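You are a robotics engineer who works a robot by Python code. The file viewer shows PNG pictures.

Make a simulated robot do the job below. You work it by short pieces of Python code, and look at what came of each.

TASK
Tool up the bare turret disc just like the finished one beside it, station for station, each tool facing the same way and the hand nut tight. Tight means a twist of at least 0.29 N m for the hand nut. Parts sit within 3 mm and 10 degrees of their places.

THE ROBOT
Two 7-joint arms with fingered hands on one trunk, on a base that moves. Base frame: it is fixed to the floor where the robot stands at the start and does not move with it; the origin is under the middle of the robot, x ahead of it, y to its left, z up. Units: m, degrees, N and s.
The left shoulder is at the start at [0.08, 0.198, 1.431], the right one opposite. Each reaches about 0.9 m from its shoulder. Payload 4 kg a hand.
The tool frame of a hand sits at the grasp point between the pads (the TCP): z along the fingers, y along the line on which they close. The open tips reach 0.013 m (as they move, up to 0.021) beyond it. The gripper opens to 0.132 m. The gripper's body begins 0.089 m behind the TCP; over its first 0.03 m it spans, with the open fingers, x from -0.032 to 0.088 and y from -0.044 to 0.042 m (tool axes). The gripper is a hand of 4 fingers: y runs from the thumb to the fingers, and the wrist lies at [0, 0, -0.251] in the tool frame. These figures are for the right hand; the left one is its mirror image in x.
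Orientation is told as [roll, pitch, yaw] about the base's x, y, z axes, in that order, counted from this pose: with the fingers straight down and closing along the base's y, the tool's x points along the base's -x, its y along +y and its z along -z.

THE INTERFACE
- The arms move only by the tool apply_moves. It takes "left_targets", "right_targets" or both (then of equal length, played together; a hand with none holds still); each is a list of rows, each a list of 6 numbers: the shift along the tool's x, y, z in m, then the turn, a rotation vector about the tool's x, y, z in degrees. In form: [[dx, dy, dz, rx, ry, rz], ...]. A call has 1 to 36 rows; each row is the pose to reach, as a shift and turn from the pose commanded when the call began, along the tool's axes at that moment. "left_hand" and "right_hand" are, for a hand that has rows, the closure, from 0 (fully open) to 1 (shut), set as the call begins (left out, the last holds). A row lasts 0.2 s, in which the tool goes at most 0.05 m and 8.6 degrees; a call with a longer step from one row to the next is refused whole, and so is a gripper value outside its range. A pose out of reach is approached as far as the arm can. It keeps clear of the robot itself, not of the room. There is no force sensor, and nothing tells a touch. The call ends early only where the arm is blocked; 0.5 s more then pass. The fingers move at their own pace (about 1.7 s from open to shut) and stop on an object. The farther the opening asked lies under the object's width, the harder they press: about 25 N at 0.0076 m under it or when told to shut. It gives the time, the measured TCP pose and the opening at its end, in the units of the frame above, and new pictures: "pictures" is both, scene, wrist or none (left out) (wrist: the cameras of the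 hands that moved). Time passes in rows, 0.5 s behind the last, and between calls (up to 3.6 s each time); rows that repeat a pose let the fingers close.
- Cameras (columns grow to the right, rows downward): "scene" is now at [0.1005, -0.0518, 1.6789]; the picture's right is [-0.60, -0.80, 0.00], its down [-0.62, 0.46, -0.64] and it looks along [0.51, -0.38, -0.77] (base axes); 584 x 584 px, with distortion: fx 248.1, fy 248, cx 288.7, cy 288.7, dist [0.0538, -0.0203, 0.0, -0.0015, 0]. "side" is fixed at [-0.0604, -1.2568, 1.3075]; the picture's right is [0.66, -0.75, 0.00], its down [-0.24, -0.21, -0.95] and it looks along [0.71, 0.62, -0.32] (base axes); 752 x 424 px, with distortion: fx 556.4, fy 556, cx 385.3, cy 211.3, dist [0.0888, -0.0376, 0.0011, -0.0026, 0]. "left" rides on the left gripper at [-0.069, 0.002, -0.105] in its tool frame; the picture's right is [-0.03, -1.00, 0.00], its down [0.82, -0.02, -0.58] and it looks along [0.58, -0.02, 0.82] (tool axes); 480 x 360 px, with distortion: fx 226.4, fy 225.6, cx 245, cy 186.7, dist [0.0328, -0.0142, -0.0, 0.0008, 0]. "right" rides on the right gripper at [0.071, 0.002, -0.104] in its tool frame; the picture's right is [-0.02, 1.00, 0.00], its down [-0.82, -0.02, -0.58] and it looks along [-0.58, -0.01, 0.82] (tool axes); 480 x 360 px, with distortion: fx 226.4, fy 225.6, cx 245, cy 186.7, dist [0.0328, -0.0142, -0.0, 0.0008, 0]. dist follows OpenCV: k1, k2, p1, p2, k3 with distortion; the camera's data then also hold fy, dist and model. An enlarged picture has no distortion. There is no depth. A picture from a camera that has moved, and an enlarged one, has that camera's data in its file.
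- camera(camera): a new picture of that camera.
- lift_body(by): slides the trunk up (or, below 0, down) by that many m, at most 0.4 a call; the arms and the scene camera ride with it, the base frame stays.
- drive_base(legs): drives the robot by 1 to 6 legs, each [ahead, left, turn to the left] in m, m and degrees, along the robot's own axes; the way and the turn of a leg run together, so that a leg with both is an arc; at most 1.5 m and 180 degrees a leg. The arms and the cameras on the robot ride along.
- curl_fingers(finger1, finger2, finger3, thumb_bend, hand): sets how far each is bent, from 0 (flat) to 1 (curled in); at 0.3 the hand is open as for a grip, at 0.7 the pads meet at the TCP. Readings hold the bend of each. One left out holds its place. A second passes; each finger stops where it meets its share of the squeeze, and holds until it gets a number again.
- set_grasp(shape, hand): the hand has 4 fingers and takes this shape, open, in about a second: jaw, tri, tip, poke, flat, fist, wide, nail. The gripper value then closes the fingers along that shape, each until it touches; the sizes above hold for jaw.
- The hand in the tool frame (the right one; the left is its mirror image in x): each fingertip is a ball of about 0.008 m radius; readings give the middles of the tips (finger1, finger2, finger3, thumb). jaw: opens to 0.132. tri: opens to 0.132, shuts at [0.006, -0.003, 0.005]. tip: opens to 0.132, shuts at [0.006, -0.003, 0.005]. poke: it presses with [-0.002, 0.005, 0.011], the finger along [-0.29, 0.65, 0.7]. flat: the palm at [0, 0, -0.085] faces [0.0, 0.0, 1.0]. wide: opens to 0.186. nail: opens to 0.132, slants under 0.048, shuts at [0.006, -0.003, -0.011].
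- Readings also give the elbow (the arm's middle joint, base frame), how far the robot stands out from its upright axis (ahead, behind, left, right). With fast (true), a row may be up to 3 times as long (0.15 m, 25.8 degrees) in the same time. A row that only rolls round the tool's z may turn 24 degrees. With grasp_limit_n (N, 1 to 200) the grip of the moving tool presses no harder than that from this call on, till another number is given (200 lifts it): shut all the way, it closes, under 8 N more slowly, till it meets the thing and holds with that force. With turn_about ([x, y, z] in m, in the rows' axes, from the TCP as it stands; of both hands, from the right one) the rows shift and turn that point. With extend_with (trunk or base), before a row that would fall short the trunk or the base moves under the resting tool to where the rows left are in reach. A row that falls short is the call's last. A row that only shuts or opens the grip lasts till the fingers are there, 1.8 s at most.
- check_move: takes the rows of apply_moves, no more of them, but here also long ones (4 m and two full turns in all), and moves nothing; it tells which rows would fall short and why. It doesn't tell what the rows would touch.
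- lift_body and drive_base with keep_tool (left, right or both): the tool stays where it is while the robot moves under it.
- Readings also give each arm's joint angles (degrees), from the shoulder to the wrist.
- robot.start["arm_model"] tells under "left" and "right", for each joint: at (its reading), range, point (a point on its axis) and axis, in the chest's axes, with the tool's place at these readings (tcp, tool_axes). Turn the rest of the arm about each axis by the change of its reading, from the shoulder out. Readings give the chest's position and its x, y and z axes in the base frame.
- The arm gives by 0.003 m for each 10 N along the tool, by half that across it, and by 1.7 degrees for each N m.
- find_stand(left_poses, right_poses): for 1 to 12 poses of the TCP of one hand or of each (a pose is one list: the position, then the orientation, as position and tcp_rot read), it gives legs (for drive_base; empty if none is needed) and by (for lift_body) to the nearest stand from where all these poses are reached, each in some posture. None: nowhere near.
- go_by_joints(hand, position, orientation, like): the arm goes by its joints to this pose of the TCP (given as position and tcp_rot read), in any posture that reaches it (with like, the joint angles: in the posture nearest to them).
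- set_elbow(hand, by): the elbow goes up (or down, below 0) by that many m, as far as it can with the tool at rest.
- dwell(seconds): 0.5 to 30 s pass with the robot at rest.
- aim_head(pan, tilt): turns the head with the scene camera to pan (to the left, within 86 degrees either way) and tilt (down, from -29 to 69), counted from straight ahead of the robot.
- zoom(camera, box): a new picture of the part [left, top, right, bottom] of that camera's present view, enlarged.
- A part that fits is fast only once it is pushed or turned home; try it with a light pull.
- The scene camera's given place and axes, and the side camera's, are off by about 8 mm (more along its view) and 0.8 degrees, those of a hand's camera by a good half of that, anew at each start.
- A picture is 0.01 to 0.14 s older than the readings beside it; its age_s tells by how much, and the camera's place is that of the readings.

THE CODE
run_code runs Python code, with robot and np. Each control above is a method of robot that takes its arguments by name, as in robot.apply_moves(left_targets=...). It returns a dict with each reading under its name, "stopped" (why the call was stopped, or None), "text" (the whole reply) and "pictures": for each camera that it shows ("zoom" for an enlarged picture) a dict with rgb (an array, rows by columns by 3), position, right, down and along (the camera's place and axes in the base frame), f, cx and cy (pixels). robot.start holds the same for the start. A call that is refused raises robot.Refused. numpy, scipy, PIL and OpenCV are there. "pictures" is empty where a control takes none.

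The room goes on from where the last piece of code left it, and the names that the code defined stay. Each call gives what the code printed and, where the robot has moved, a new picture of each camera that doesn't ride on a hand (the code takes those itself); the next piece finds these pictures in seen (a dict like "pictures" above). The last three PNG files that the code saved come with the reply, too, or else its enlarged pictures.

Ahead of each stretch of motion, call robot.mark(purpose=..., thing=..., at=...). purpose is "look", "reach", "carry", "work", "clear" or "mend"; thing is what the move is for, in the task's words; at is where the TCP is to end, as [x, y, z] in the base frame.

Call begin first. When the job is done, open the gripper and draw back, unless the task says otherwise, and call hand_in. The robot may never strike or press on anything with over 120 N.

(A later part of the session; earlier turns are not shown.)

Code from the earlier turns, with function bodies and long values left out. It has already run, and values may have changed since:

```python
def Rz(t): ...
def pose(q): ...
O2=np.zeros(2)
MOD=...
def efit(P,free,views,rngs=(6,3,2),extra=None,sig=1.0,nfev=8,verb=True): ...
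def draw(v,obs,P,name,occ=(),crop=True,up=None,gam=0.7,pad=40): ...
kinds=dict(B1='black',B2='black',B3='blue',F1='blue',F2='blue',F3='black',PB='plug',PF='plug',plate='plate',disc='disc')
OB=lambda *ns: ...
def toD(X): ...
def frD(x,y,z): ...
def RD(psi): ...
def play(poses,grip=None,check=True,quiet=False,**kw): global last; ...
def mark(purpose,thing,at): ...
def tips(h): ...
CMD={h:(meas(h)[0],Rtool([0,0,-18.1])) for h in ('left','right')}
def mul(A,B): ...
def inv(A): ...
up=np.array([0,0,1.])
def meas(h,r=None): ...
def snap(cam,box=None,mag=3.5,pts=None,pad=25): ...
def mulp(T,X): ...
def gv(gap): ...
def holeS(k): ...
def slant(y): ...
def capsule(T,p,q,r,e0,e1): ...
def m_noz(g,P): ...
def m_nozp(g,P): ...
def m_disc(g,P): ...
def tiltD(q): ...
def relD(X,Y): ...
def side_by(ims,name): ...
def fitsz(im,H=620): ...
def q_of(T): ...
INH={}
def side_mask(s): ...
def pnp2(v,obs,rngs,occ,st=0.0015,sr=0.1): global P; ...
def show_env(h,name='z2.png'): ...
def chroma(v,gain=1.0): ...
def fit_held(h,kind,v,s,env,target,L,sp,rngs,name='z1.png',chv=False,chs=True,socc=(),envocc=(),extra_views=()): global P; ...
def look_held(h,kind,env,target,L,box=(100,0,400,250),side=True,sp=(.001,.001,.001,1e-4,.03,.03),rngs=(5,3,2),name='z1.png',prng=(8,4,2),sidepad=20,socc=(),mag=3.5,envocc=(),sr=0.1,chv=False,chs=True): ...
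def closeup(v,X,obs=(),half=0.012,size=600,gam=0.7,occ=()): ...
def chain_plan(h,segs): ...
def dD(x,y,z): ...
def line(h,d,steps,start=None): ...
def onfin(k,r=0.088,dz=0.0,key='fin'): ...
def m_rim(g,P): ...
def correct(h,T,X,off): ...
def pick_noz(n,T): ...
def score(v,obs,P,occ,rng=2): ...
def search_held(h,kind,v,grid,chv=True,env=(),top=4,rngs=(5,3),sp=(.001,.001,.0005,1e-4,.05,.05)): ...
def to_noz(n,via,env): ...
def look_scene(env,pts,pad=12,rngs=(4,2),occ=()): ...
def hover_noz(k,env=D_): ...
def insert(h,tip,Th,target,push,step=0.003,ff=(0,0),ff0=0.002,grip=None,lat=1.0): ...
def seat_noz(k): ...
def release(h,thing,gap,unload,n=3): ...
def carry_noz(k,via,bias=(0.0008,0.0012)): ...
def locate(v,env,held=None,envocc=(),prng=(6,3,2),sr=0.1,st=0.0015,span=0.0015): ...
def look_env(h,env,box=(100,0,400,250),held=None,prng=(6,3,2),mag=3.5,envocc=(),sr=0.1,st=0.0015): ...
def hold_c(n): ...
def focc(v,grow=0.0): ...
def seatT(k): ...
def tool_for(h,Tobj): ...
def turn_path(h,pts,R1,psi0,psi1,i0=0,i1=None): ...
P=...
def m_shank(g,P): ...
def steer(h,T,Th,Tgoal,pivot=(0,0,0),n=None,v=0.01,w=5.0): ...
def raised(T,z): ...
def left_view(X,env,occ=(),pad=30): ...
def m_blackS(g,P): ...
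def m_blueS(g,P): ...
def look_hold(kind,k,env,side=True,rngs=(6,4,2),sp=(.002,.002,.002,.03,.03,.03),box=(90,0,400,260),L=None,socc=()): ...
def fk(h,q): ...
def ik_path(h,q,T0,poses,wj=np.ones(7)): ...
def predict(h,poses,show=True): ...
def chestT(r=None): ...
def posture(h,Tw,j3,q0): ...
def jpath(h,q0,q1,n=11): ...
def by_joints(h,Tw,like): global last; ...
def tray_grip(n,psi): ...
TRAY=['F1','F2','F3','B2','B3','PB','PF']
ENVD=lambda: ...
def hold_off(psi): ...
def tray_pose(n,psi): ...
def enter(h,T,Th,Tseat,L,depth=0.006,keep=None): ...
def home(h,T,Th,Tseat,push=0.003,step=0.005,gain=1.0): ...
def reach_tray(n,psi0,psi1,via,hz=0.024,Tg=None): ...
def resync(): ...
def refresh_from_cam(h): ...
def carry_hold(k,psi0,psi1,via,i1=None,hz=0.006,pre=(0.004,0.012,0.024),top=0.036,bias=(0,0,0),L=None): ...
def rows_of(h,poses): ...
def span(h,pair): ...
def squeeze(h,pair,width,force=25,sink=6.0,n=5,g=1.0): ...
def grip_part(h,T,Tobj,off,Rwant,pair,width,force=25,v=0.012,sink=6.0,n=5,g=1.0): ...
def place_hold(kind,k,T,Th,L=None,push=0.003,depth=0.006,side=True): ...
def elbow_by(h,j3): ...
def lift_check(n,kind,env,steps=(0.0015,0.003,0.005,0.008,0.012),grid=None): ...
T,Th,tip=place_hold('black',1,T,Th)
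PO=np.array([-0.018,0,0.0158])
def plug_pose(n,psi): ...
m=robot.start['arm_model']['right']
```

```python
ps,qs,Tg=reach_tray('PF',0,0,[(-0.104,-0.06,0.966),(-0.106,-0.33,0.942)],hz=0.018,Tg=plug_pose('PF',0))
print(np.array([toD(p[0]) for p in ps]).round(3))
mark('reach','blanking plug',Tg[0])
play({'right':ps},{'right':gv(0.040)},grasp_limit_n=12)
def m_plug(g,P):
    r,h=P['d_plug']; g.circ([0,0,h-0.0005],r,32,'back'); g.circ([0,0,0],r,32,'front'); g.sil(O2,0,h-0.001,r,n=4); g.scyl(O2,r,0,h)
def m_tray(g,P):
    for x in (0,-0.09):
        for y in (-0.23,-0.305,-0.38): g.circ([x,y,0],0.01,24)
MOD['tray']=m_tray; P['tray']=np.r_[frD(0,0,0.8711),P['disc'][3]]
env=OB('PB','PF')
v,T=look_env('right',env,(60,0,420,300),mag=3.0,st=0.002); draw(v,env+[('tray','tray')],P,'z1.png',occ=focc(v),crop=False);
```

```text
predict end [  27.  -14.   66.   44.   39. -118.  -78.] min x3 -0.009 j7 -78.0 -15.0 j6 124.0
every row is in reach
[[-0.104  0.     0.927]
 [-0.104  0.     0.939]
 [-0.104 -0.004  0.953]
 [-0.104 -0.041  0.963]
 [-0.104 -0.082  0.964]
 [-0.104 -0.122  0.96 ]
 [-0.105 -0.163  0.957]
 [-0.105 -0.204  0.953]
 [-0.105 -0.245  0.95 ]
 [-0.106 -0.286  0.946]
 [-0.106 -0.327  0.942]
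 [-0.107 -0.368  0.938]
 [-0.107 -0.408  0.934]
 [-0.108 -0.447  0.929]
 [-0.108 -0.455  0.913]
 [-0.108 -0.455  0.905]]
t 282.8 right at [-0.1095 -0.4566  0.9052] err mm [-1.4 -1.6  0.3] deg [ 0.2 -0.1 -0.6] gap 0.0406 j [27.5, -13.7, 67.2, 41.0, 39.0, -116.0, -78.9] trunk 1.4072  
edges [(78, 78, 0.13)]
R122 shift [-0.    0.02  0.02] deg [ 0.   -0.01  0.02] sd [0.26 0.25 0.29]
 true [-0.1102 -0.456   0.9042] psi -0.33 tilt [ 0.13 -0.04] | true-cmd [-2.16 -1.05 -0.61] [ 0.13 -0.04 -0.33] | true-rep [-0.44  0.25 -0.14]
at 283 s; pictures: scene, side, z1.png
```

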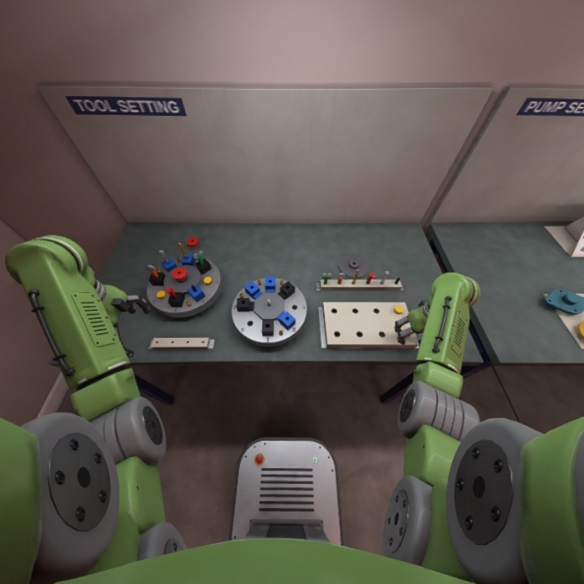

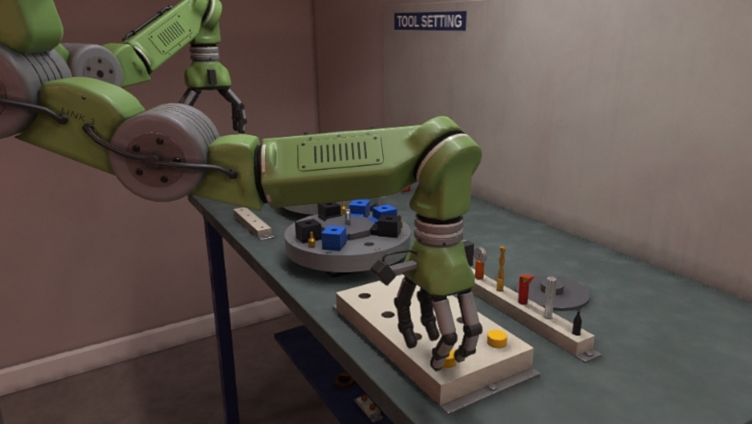

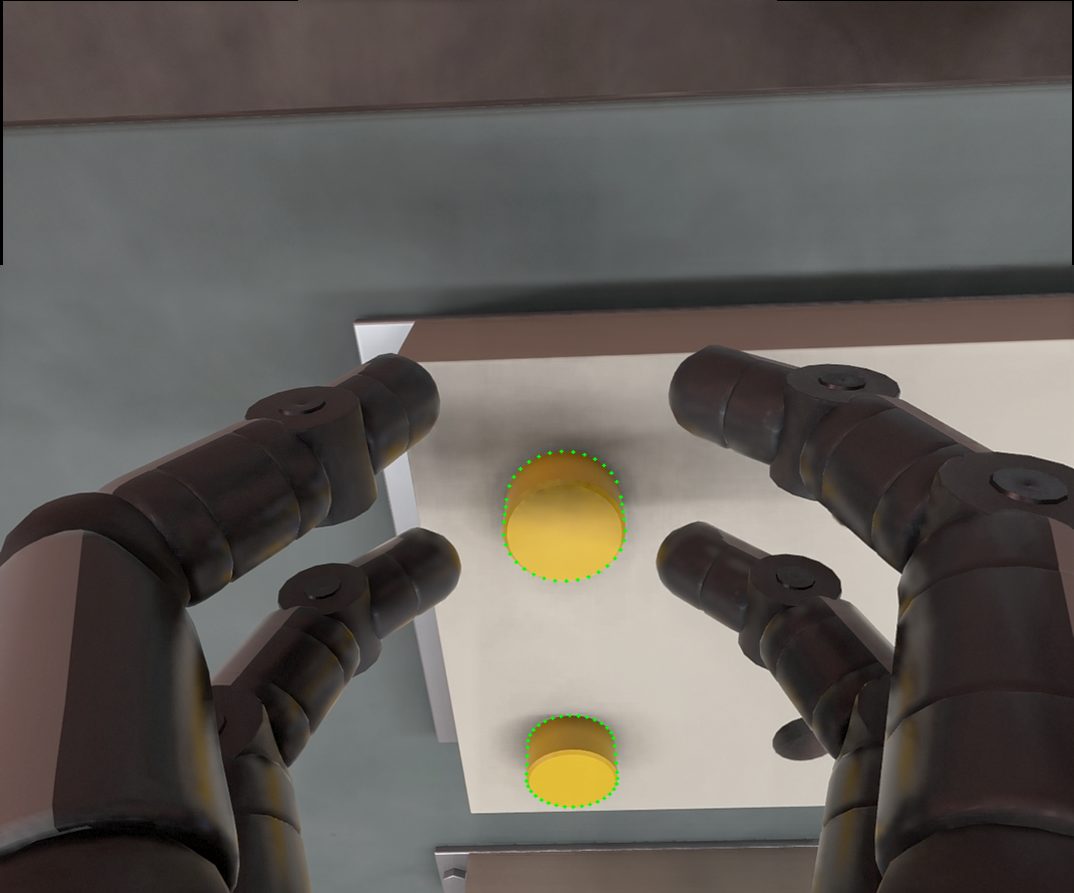

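```python
Tp=(P['PF'][:3],Rz(P['disc'][3]))
grip_part('right',T,Tp,PO,RD(0),'far',27.6,force=12,v=0.009,sink=2.5,n=5)
mark('carry','blanking plug',holeS(8)-RD(-45)@PO)
play({'right':line('right',up,(0.0015,0.003,0.006,0.010,0.015))},check=False); tips('right')
s=snap('side',pts=[P['PF'][:3]+0.02*up],mag=6,pad=30); v=snap('right',[140,90,350,280],4.5)
side_by([fitsz(s['rgb']),fitsz(v['rgb'])],'z1.png')
```

```text
t 283.8 right at [-0.1083 -0.4555  0.8903] err mm [-2.4 -1.6  2.8] deg [-0.2 -0.  -0.2] gap 0.0406 j [27.0, -12.4, 64.2, 40.7, 36.9, -112.9, -80.7] trunk 1.4072  
t 289.7 right at [-0.1081 -0.456   0.8886] err mm [ 0.  -1.1  1.7] deg [-0.4  0.1  0.1] gap 0.0094 j [27.0, -12.3, 64.1, 40.7, 36.8, -112.7, -80.8] trunk 1.4072  
jaw [0.71, 0.64, 0.63, 0.71] [[18.0, 5.4, 3.4], [-18.1, 19.3, 3.5], [-18.0, -20.5, 3.4], [18.2, -5.1, 4.3]]
span 23.8 of 27.6
t 291.3 right at [-0.1071 -0.4556  0.9048] err mm [ 1.  -0.6  2.9] deg [-0.4  0.1  0.1] gap 0.0094 j [27.0, -13.6, 66.9, 41.2, 38.3, -115.6, -79.2] trunk 1.4072  
jaw [0.71, 0.64, 0.63, 0.71] [[18.0, 5.4, 3.4], [-18.1, 19.3, 3.5], [-18.0, -20.5, 3.4], [18.2, -5.1, 4.3]]
at 292 s; pictures: scene, side, z1.png
```

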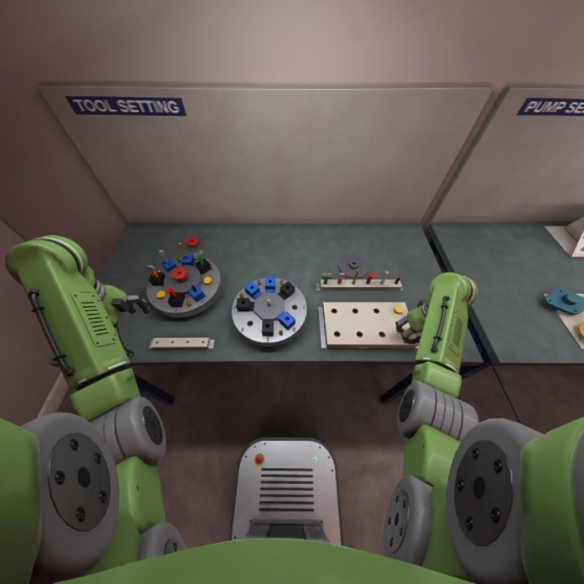

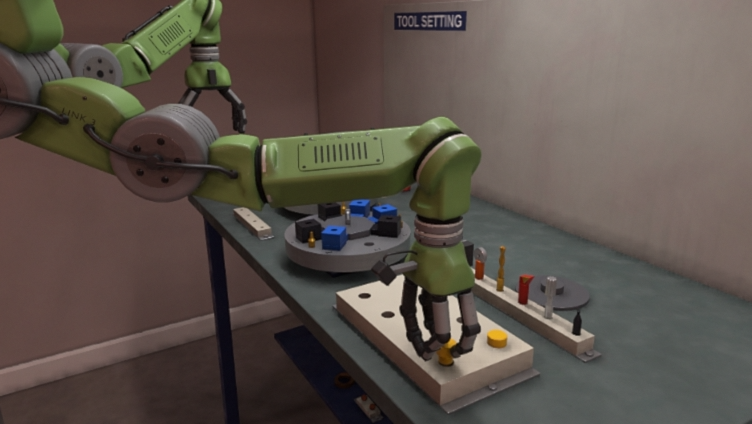

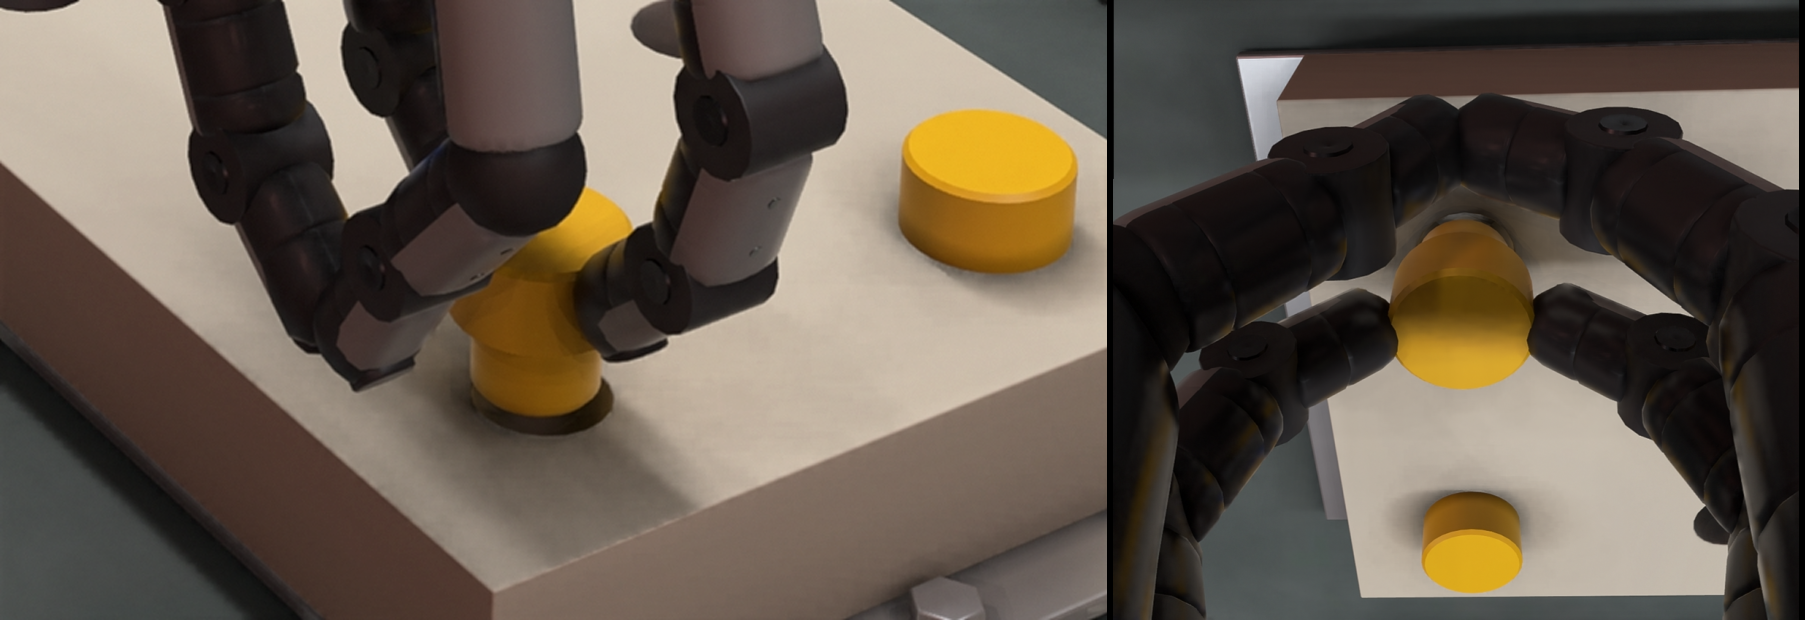

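```python
P['d_psh']=np.array([0.0097,0.014,0.0012])
def m_plugS(g,P):
    r,h=P['d_plug']; rs,L,ch=P['d_psh']
    g.circ([0,0,h-0.001],r,48,'back'); g.circ([0,0,h],r-0.001,48,'front'); g.circ([0,0,0],r,48,'front'); g.sil(O2,0,h-0.001,r,n=6); g.scyl(O2,r,0,h)
    g.sil(O2,-L+ch,0,rs,n=10); g.circ([0,0,-L],rs-ch*0.7,32,'front')
MOD['plugS']=m_plugS
v=snap('right',[90,0,400,315],3.5); T=locate(v,OB('PB'),held='plug',sr=0.05,st=0.001)
P['held']=q_of(mul(T,INH['right'])); Hn=[('plugS','held')]
oc=focc(v,-0.001)
P,sd,Ms=efit(P,{'held':(P['held'].copy(),np.array([.002,.002,.002,1e-4,.03,.03])),'d_psh':(P['d_psh'].copy(),np.array([.0005,.003,1e-5]))},[(chroma(v),Hn,oc),(chroma(s),Hn,oc)],(10,6,3,2))
print(P['d_psh'],tiltD(P['held']),relD(P['held'][:3],P['PF'][:3]),sd)
INH['right']=mul(inv(T),pose(P['held'])); print(INH['right'][0])
side_by([fitsz(draw(w,Hn,P,None,occ=oc,pad=40)) for w in (v,s)],'z1.png')
```

```text
edges [(40, 40, 0.1)]
R125 shift [ 0.18  0.01 -0.13] deg [0. 0. 0.] sd [0.2  0.24 0.54]
 true [-0.1089 -0.4554  0.9028] psi 0.27 tilt [-0.29 -0.05] | true-cmd [-0.86 -0.45  0.9 ] [-0.29 -0.05  0.27] | true-rep [-0.12  0.9  -1.14]
edges [(62, 72, 0.82), (28, 34, 0.46)]
[0.0099 0.0145 0.0012] [0.49 0.37] [-1.93 -0.75 17.34] {'held': array([0.0001, 0.0001, 0.0002, 0.0001, 0.0054, 0.0073]), 'd_psh': array([0.0001, 0.0003, 0.    ])}
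[-0.0169 -0.0003  0.0144]
at 295 s; pictures: z1.png
```

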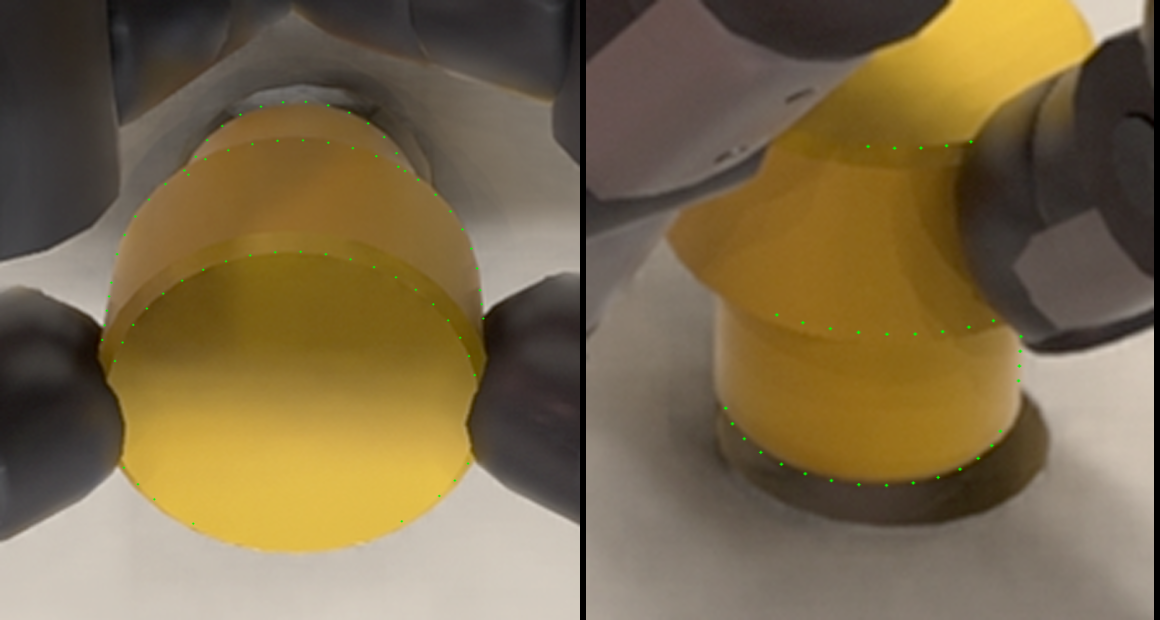

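```python
LP=0.0143; P['d_psh']=np.array([0.0098,LP,0.0012])
def m_plugS(g,P):
    r,h=P['d_plug']; rs,L,ch=P['d_psh']
    g.circ([0,0,h-0.0008],r,48,'back'); g.circ([0,0,h],r-0.001,48,'front'); g.circ([0,0,0],r,48,'front'); g.sil(O2,0,h-0.001,r,n=6); g.scyl(O2,r,0,h-0.001)
    g.sil(O2,-L+ch,0,rs,n=10); g.circ([0,0,-L],rs-ch*0.7,32,'front')
MOD['plugS']=m_plugS
def seat_yaw(X,psi): return (np.array(X),Rz(P['disc'][3]+np.radians(psi)))
def carry_to(h,Tseat,L,psi0,psi1,via,hz=0.006,pre=(),top=0.03,over=0.038,i1=None,v=0.04):
    p0,Rc=CMD[h]; Tt=tool_for(h,Tseat); hov=Tt[0]+(L+hz)*up
    pts=[p0+top*up]+[frD(*w) for w in via]+[hov+over*up,hov+0.015*up,hov]
    wp=turn_path(h,pts,Tt[1],psi0,psi1,0,len(pts)-3 if i1 is None else i1)
    ps=chain_plan(h,([line(h,up,pre)] if len(pre) else [])+[(wp,dict(v=v,blend=0.008))]); predict(h,ps+[raised(Tt,-0.004)])
    t=robot.check_move(**{h+'_targets':rows_of(h,ps+[raised(Tt,-0.004)])})['text'].split('\n')[0]; print(len(ps),t[:300])
    if 'every' not in t: raise RuntimeError('reach')
    return ps,Tt
TRAY.remove('PF')
S8=seat_yaw(holeS(8),-45)
ps,Tt=carry_to('right',S8,LP,0,-45,[(-0.106,-0.3,0.955),(-0.104,-0.12,0.976),(-0.098,0.02,0.977)],top=0.02,over=0.042,hz=0.007)
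print(np.array([toD(p[0]) for p in ps]).round(3))
mark('carry','blanking plug',Tt[0])
play({'right':ps}); tips('right')
v,T=look_env('right',ENVD(),(90,0,400,315),held='plug',sr=0.12,st=0.002); show_env('right')
s=snap('side',pts=[holeS(8)+0.02*up],mag=6,pad=20); Lp=snap('left',pts=[holeS(8)+0.015*up],mag=6,pad=30)
side_by([fitsz(s['rgb']),fitsz(Lp['rgb'])],'z1.png')
```

```text
predict end [ -40.   21.   50.   13.   31. -102.   26.] min x3 -0.012 j7 -77.0 30.0 j6 124.0
18 every row is in reach
[[-0.108 -0.453  0.917]
 [-0.108 -0.422  0.929]
 [-0.107 -0.386  0.937]
 [-0.107 -0.349  0.944]
 [-0.106 -0.313  0.952]
 [-0.106 -0.276  0.958]
 [-0.105 -0.239  0.962]
 [-0.105 -0.202  0.966]
 [-0.105 -0.166  0.971]
 [-0.104 -0.129  0.975]
 [-0.103 -0.092  0.976]
 [-0.101 -0.055  0.976]
 [-0.1   -0.017  0.977]
 [-0.097  0.019  0.977]
 [-0.083  0.054  0.975]
 [-0.074  0.074  0.959]
 [-0.074  0.075  0.939]
 [-0.074  0.075  0.931]]
t 300.7 right at [-0.0734  0.0748  0.9329] err mm [0.5 0.2 1.7] deg [-0.3 -0.1  0.1] gap 0.0094 j [-40.0, 19.8, 56.4, 10.5, 32.7, -105.7, 27.7] trunk 1.4067  
jaw [0.71, 0.64, 0.63, 0.71] [[18.0, 5.4, 3.4], [-18.1, 19.3, 3.5], [-18.0, -20.5, 3.4], [18.2, -5.1, 4.3]]
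edges [(229, 231, 0.4)]
R126 shift [ 0.   -0.17  0.09] deg [ 0.07 -0.04  0.03] sd [0.24 0.16 0.13]
 true [-0.0737  0.0761  0.9326] psi -44.82 tilt [-1.16  0.21] | true-cmd [0.18 1.47 1.36] [-0.31 -0.04  0.19] | true-rep [ 0.57  1.45 -0.98]
at 304 s; pictures: scene, side, z2.png, z1.png
```

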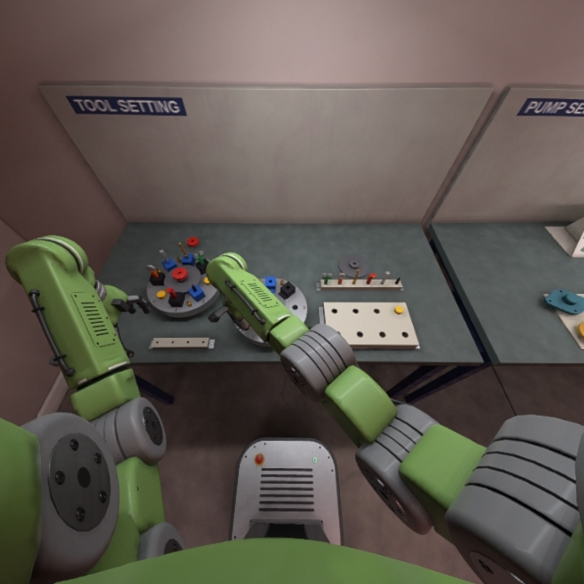

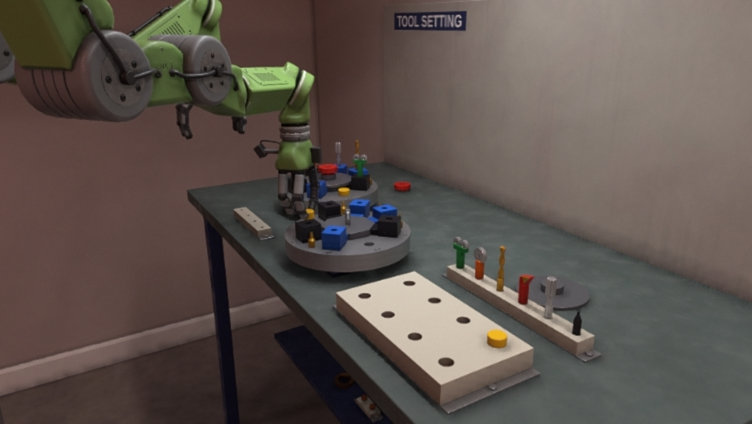

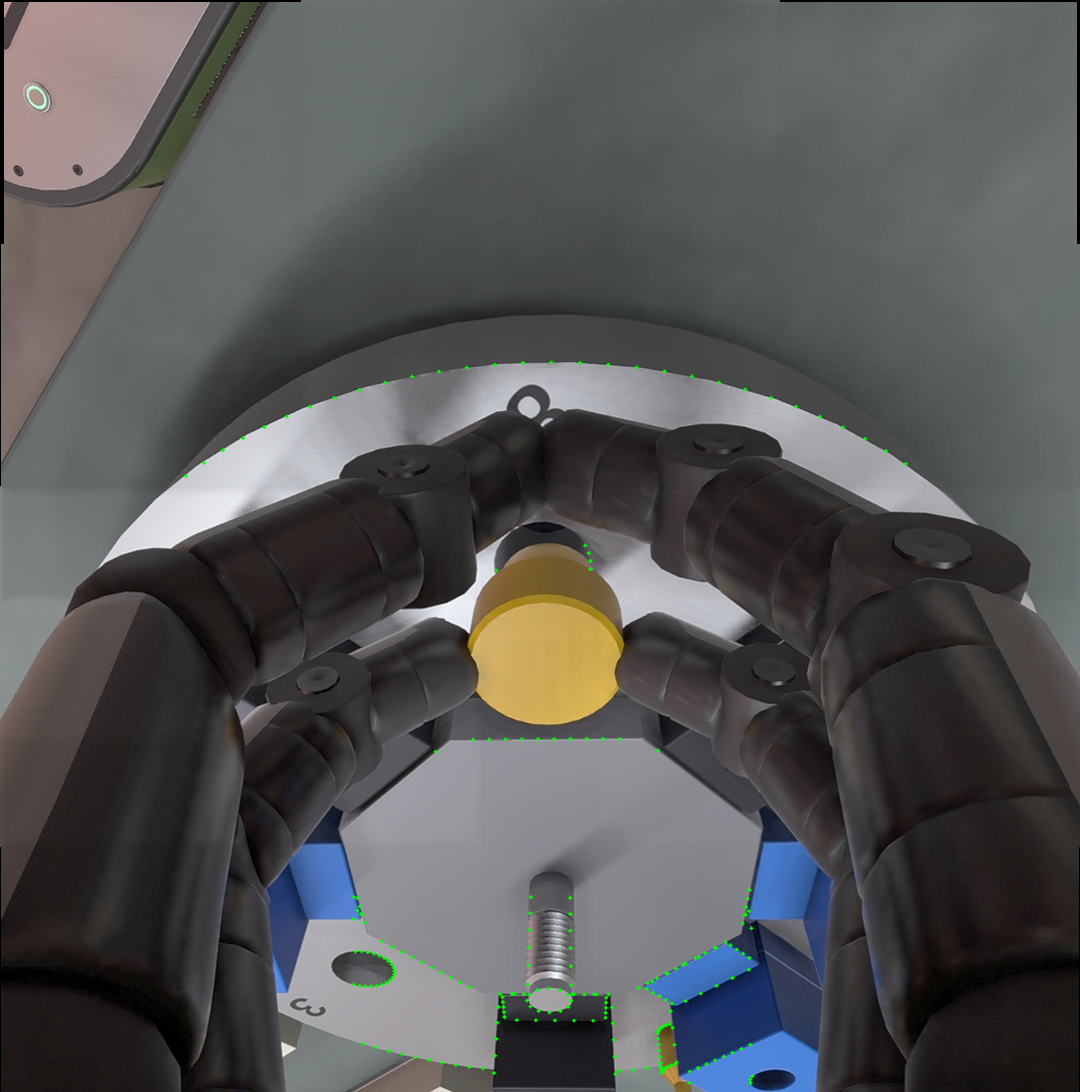

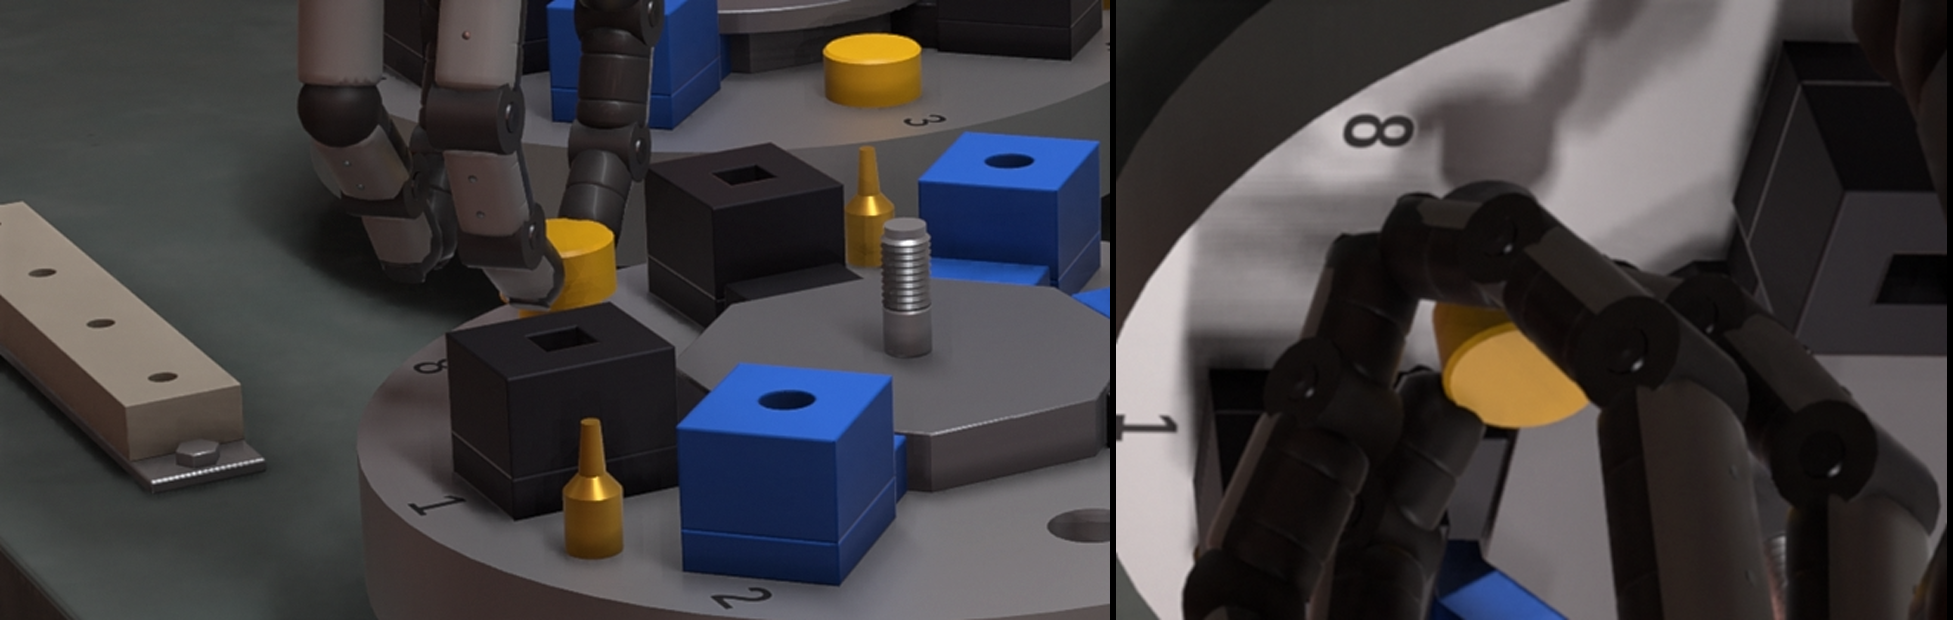

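```python
def fit_plug(k,v,s,sp=(.001,.001,.001,1e-4,.02,.02),rngs=(6,3,2)):
    return fit_held('right','plugS',v,s,ENVD(),holeS(k),LP,sp,rngs,chv=False,chs=True)
T,Th,tip=fit_plug(8,v,s)
```

```text
edges [(58, 73, 0.34), (52, 57, 0.71)]
held: yaw -44.81 tilt [0.7  0.07] base-target [ 0.46  1.28 21.59] tip-target [0.45 1.45 7.29] sd [0.06 0.08 0.09] [0.01 0.22 0.27]
in tool [-17.18  -0.23  15.53] moved [-0.26  0.07  1.15]
at 304 s; pictures: z1.png
```

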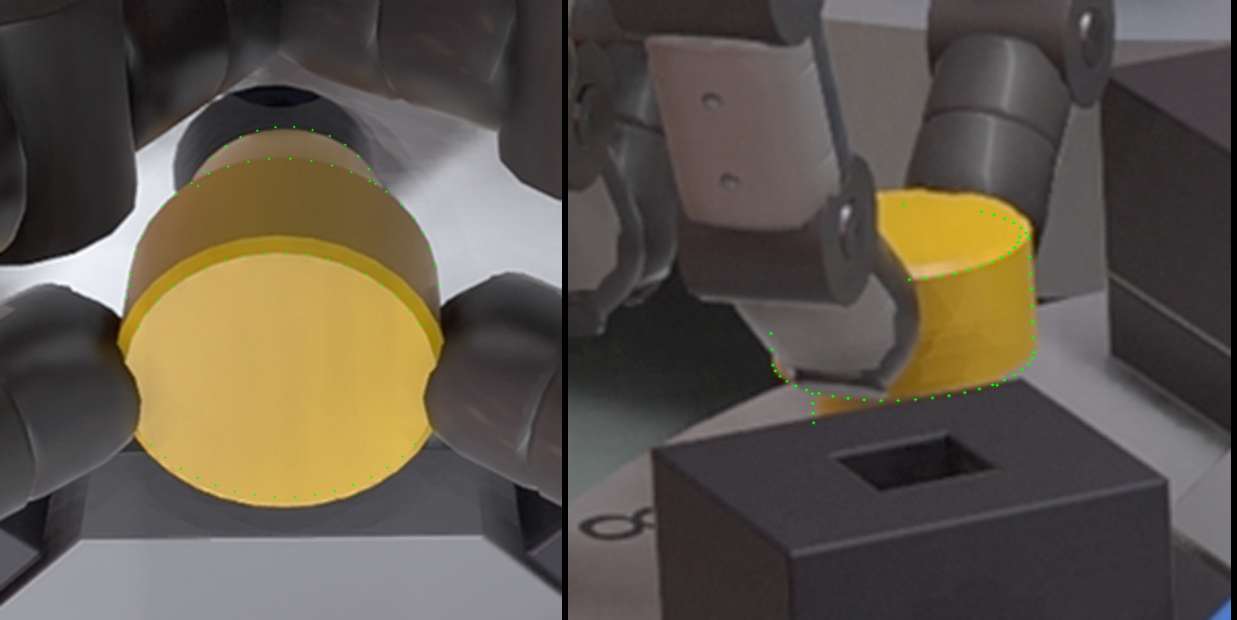

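```python
P['d_pch']=np.array([0.001,0.001])
def m_plugS(g,P):
    r,h=P['d_plug']; rs,L,ch=P['d_psh']; cr,cz=P['d_pch']; steep=g.e[2]/np.linalg.norm(g.e)>0.7
    g.circ([0,0,h-cz],r,48,'all' if steep else 'front'); g.circ([0,0,h],r-cr,48,'front' if steep else 'all'); g.circ([0,0,0],r,48,'front'); g.sil(O2,0,h-cz,r,n=6); g.scyl(O2,r,0,h-cz-0.0003)
    if L>0: g.sil(O2,-L+ch,0,rs,n=10); g.circ([0,0,-L],rs-ch*0.7,32,'front')
def m_plug(g,P):
    Q=dict(P); Q['d_psh']=np.zeros(3); m_plugS(g,Q)
MOD['plugS']=m_plugS; MOD['plug']=m_plug
sB=snap('side',pts=[P['PB'][:3]+0.005*up],mag=6,pad=20)
Hn=[('plugS','held')]; oc=focc(v,-0.0005)+ENVD()
P,sd,Ms=efit(P,{'held':(P['held'].copy(),np.array([.001,.001,.001,1e-4,.03,.03])),'d_plug':(P['d_plug'].copy(),np.array([.0005,.001])),'d_pch':(P['d_pch'].copy(),np.array([.0004,.0004])),'d_psh':(P['d_psh'].copy(),np.array([.0002,.001,1e-5])),'PB':(P['PB'].copy(),np.array([.0005,.0005,.0002,1e-5]))},[(v,Hn,oc),(chroma(s),Hn,focc(v,0.001)+ENVD()),(sB,OB('PB'))],(6,4,3,2))
print(P['d_plug'],P['d_pch'],P['d_psh'],toD(P['PB'][:3]))
Th=pose(P['held']); LP=P['d_psh'][1]; tip=mulp(Th,[0,0,-LP]); INH['right']=mul(inv(T),Th); print(tiltD(P['held']),relD(Th[0],holeS(8)),relD(tip,holeS(8)),INH['right'][0])
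side_by([fitsz(draw(v,Hn,P,None,occ=oc,pad=40)),fitsz(draw(s,Hn,P,None,occ=oc,pad=40)),fitsz(draw(sB,OB('PB'),P,None,pad=20))],'z1.png')
```

```text
edges [(96, 96, 0.15), (49, 51, 0.86), (104, 106, 0.16)]
[0.014  0.0138] [0.0011 0.0009] [0.0099 0.015  0.0012] [ 0.     -0.4549  0.8711]
[-0.73 -1.11] [ 0.66  1.06 21.69] [0.95 0.86 6.7 ] [-0.0175 -0.0002  0.0154]
at 306 s; pictures: z1.png
```

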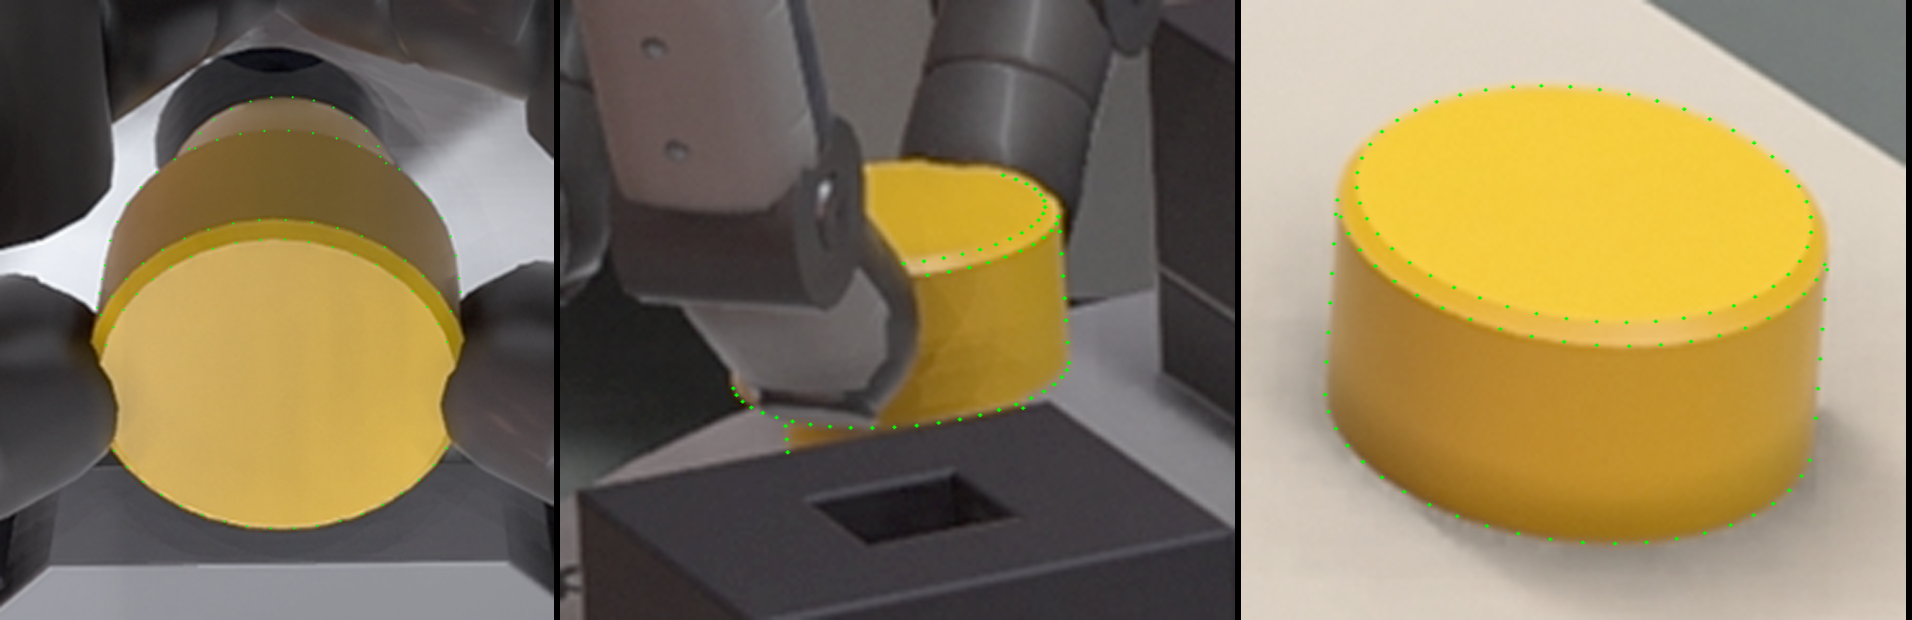

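```python
def look_plug(k,side=True):
    v,T=look_env('right',ENVD(),(90,0,400,315),held='plug',sr=0.12,st=0.002)
    s=snap('side',pts=[holeS(k)+0.012*up],mag=6,pad=16) if side else None
    return fit_held('right','plugS',v,s,ENVD(),holeS(k),LP,(.001,.001,.0015,1e-4,.03,.03),(6,3,2),chv=False,chs=True)
enter('right',T,Th,S8,LP,depth=0.005)
T,Th,tip=look_plug(8,side=False)
if (tip-holeS(8))[2]<-0.003:
    home('right',T,Th,S8,push=0.003,step=0.004); tips('right')
    T,Th,tip=look_plug(8,side=False)
```

```text
t 308.9 right at [-0.0751  0.0744  0.9222] err mm [-0.9  1.   2.3] deg [-0.2  0.2  0.1] gap 0.0094 j [-39.2, 20.8, 53.9, 10.2, 33.4, -104.1, 26.3] trunk 1.4058  
edges [(173, 184, 0.36)]
R130 shift [ 0.04 -0.08  0.06] deg [ 0.04 -0.01  0.04] sd [0.23 0.16 0.12]
 true [-0.0742  0.0746  0.9207] psi -44.92 tilt [-0.35  1.47] | true-cmd [-0.01  1.16  0.72] [-0.24  0.1   0.26] | true-rep [-1.08 -0.25 -1.5 ]
edges [(79, 79, 0.13)]
held: yaw -44.94 tilt [-0.07 -0.01] base-target [-0.26 -0.18  9.47] tip-target [-0.26 -0.19 -5.52] sd [0.09 0.16 0.24] [0.01 0.24 0.26]
in tool [-17.36  -0.21  15.26] moved [ 0.11  0.04 -0.17]
t 312.6 right at [-0.0741  0.0744  0.9123] err mm [-0.1  0.9  4.9] deg [-0.2  0.   0.1] gap 0.0094 j [-39.2, 22.0, 51.2, 10.4, 32.3, -102.0, 25.4] trunk 1.4067  
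jaw [0.71, 0.64, 0.63, 0.71] [[18.0, 5.4, 3.4], [-17.7, 17.6, 4.2], [-18.0, -20.5, 3.4], [18.2, -5.1, 4.3]]
edges [(107, 114, 0.26)]
R131 shift [ 0.22  0.16 -0.05] deg [-0.01 -0.13  0.03] sd [0.26 0.16 0.16]
 true [-0.0734  0.075   0.9101] psi -45.01 tilt [-0.45  1.19] | true-cmd [0.59 1.43 2.61] [-0.34 -0.18  0.17] | true-rep [-0.45  0.21 -0.04]
edges [(75, 75, 0.11)]
held: yaw -45.02 tilt [0.01 0.14] base-target [ 0.1  -0.11 -0.4 ] tip-target [  0.06  -0.11 -15.39] sd [0.09 0.17 0.24] [0.01 0.25 0.27]
in tool [-17.2   -0.86  14.63] moved [ 0.16 -0.65 -0.62]
at 313 s; pictures: scene, side, z1.png
```

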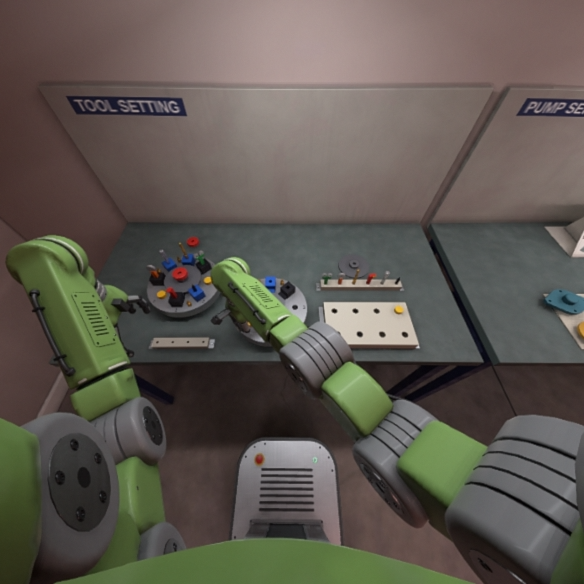

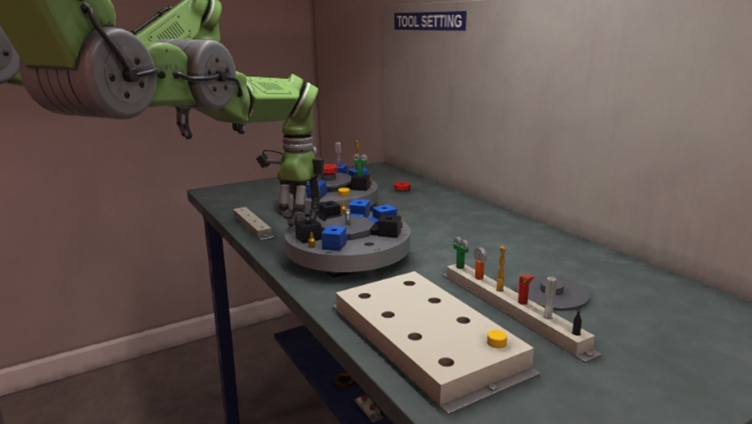

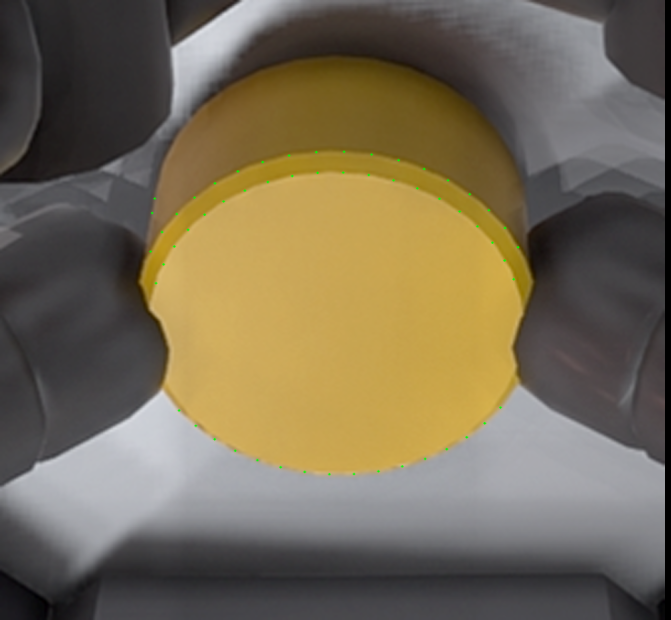

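```python
P['S8']=q_of(S8); kinds['S8']='plug'; PLACED=OB('S7','S6','S5','S4','S2','S1','S8')
release('right','blanking plug',0.034,(0,0,0.003),n=4); tips('right')
CMD['right']=(meas('right')[0]+dD(0,0,-0.001),CMD['right'][1])
def reach_to(h,Tg,psi0,psi1,via,hz=0.02,top=0.036,pre=(0.006,0.018),over=0.025,v=0.042):
    p0,Rc=CMD[h]
    pts=[p0+top*up]+[frD(*w) for w in via]+[Tg[0]+(hz+over)*up,Tg[0]+hz*up]
    wp=turn_path(h,pts,Tg[1],psi0,psi1,0,len(pts)-2)
    ps=chain_plan(h,([line(h,up,pre)] if len(pre) else [])+[(wp,dict(v=v,blend=0.01))]); qs=predict(h,ps)
    t=robot.check_move(**{h+'_targets':rows_of(h,ps)})['text'].split('\n')[0]; print(len(ps),t[:300])
    if 'every' not in t: raise RuntimeError('reach')
    return ps,qs
PO=np.array([-0.018,0,0.016]); Tg=plug_pose('PB',45)
ps,qs=reach_to('right',Tg,-45,45,[(-0.06,-0.1,0.968),(-0.03,-0.33,0.945)],hz=0.018,top=0.05)
print(np.array([toD(p[0]) for p in ps]).round(3))
mark('reach','blanking plug',Tg[0])
play({'right':ps},{'right':gv(0.040)})
env=OB('PB')+[('tray','tray')]
v,T=look_env('right',env,(60,0,420,300),mag=3.0,st=0.002); show_env('right','z1.png')
```

```text
t 314.3 right at [-0.0738  0.074   0.913 ] err mm [0.2 0.4 2.6] deg [-0.2  0.   0.1] gap 0.033 j [-39.1, 21.6, 51.7, 10.4, 32.5, -102.3, 25.4] trunk 1.4072  
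jaw [0.6, 0.6, 0.6, 0.6] [[18.4, 23.7, 5.6], [-18.0, 24.1, 4.8], [-17.9, -24.9, 4.7], [17.9, -25.3, 6.1]]
predict end [  23.   17.   43.   31.   36. -110. -123.] min x3 0.046 j7 -123.0 28.0 j6 122.0
19 every row is in reach
[[-0.074  0.074  0.918]
 [-0.074  0.074  0.93 ]
 [-0.074  0.074  0.948]
 [-0.072  0.048  0.963]
 [-0.069  0.009  0.964]
 [-0.065 -0.031  0.966]
 [-0.062 -0.07   0.967]
 [-0.059 -0.11   0.967]
 [-0.054 -0.149  0.963]
 [-0.048 -0.188  0.959]
 [-0.043 -0.228  0.955]
 [-0.038 -0.267  0.951]
 [-0.033 -0.306  0.947]
 [-0.028 -0.345  0.943]
 [-0.023 -0.384  0.939]
 [-0.018 -0.424  0.935]
 [-0.014 -0.461  0.929]
 [-0.013 -0.467  0.913]
 [-0.013 -0.468  0.905]]
t 319.1 right at [-0.0116 -0.4686  0.9056] err mm [ 1.1 -0.9  0.5] deg [-0.1  0.   0. ] gap 0.0393 j [23.4, 15.8, 45.5, 28.8, 35.2, -109.4, -123.8] trunk 1.4066  
edges [(105, 105, 0.14)]
R132 shift [ 0.05  0.01 -0.01] deg [0.02 0.01 0.05] sd [0.26 0.26 0.27]
 true [-0.0128 -0.4685  0.9046] psi 45.00 tilt [ 0.02 -0.06] | true-cmd [-0.1  -0.83 -0.42] [ 0.02 -0.06 -0.  ] | true-rep [-0.19 -0.95 -0.44]
at 319 s; pictures: scene, side, z1.png
```

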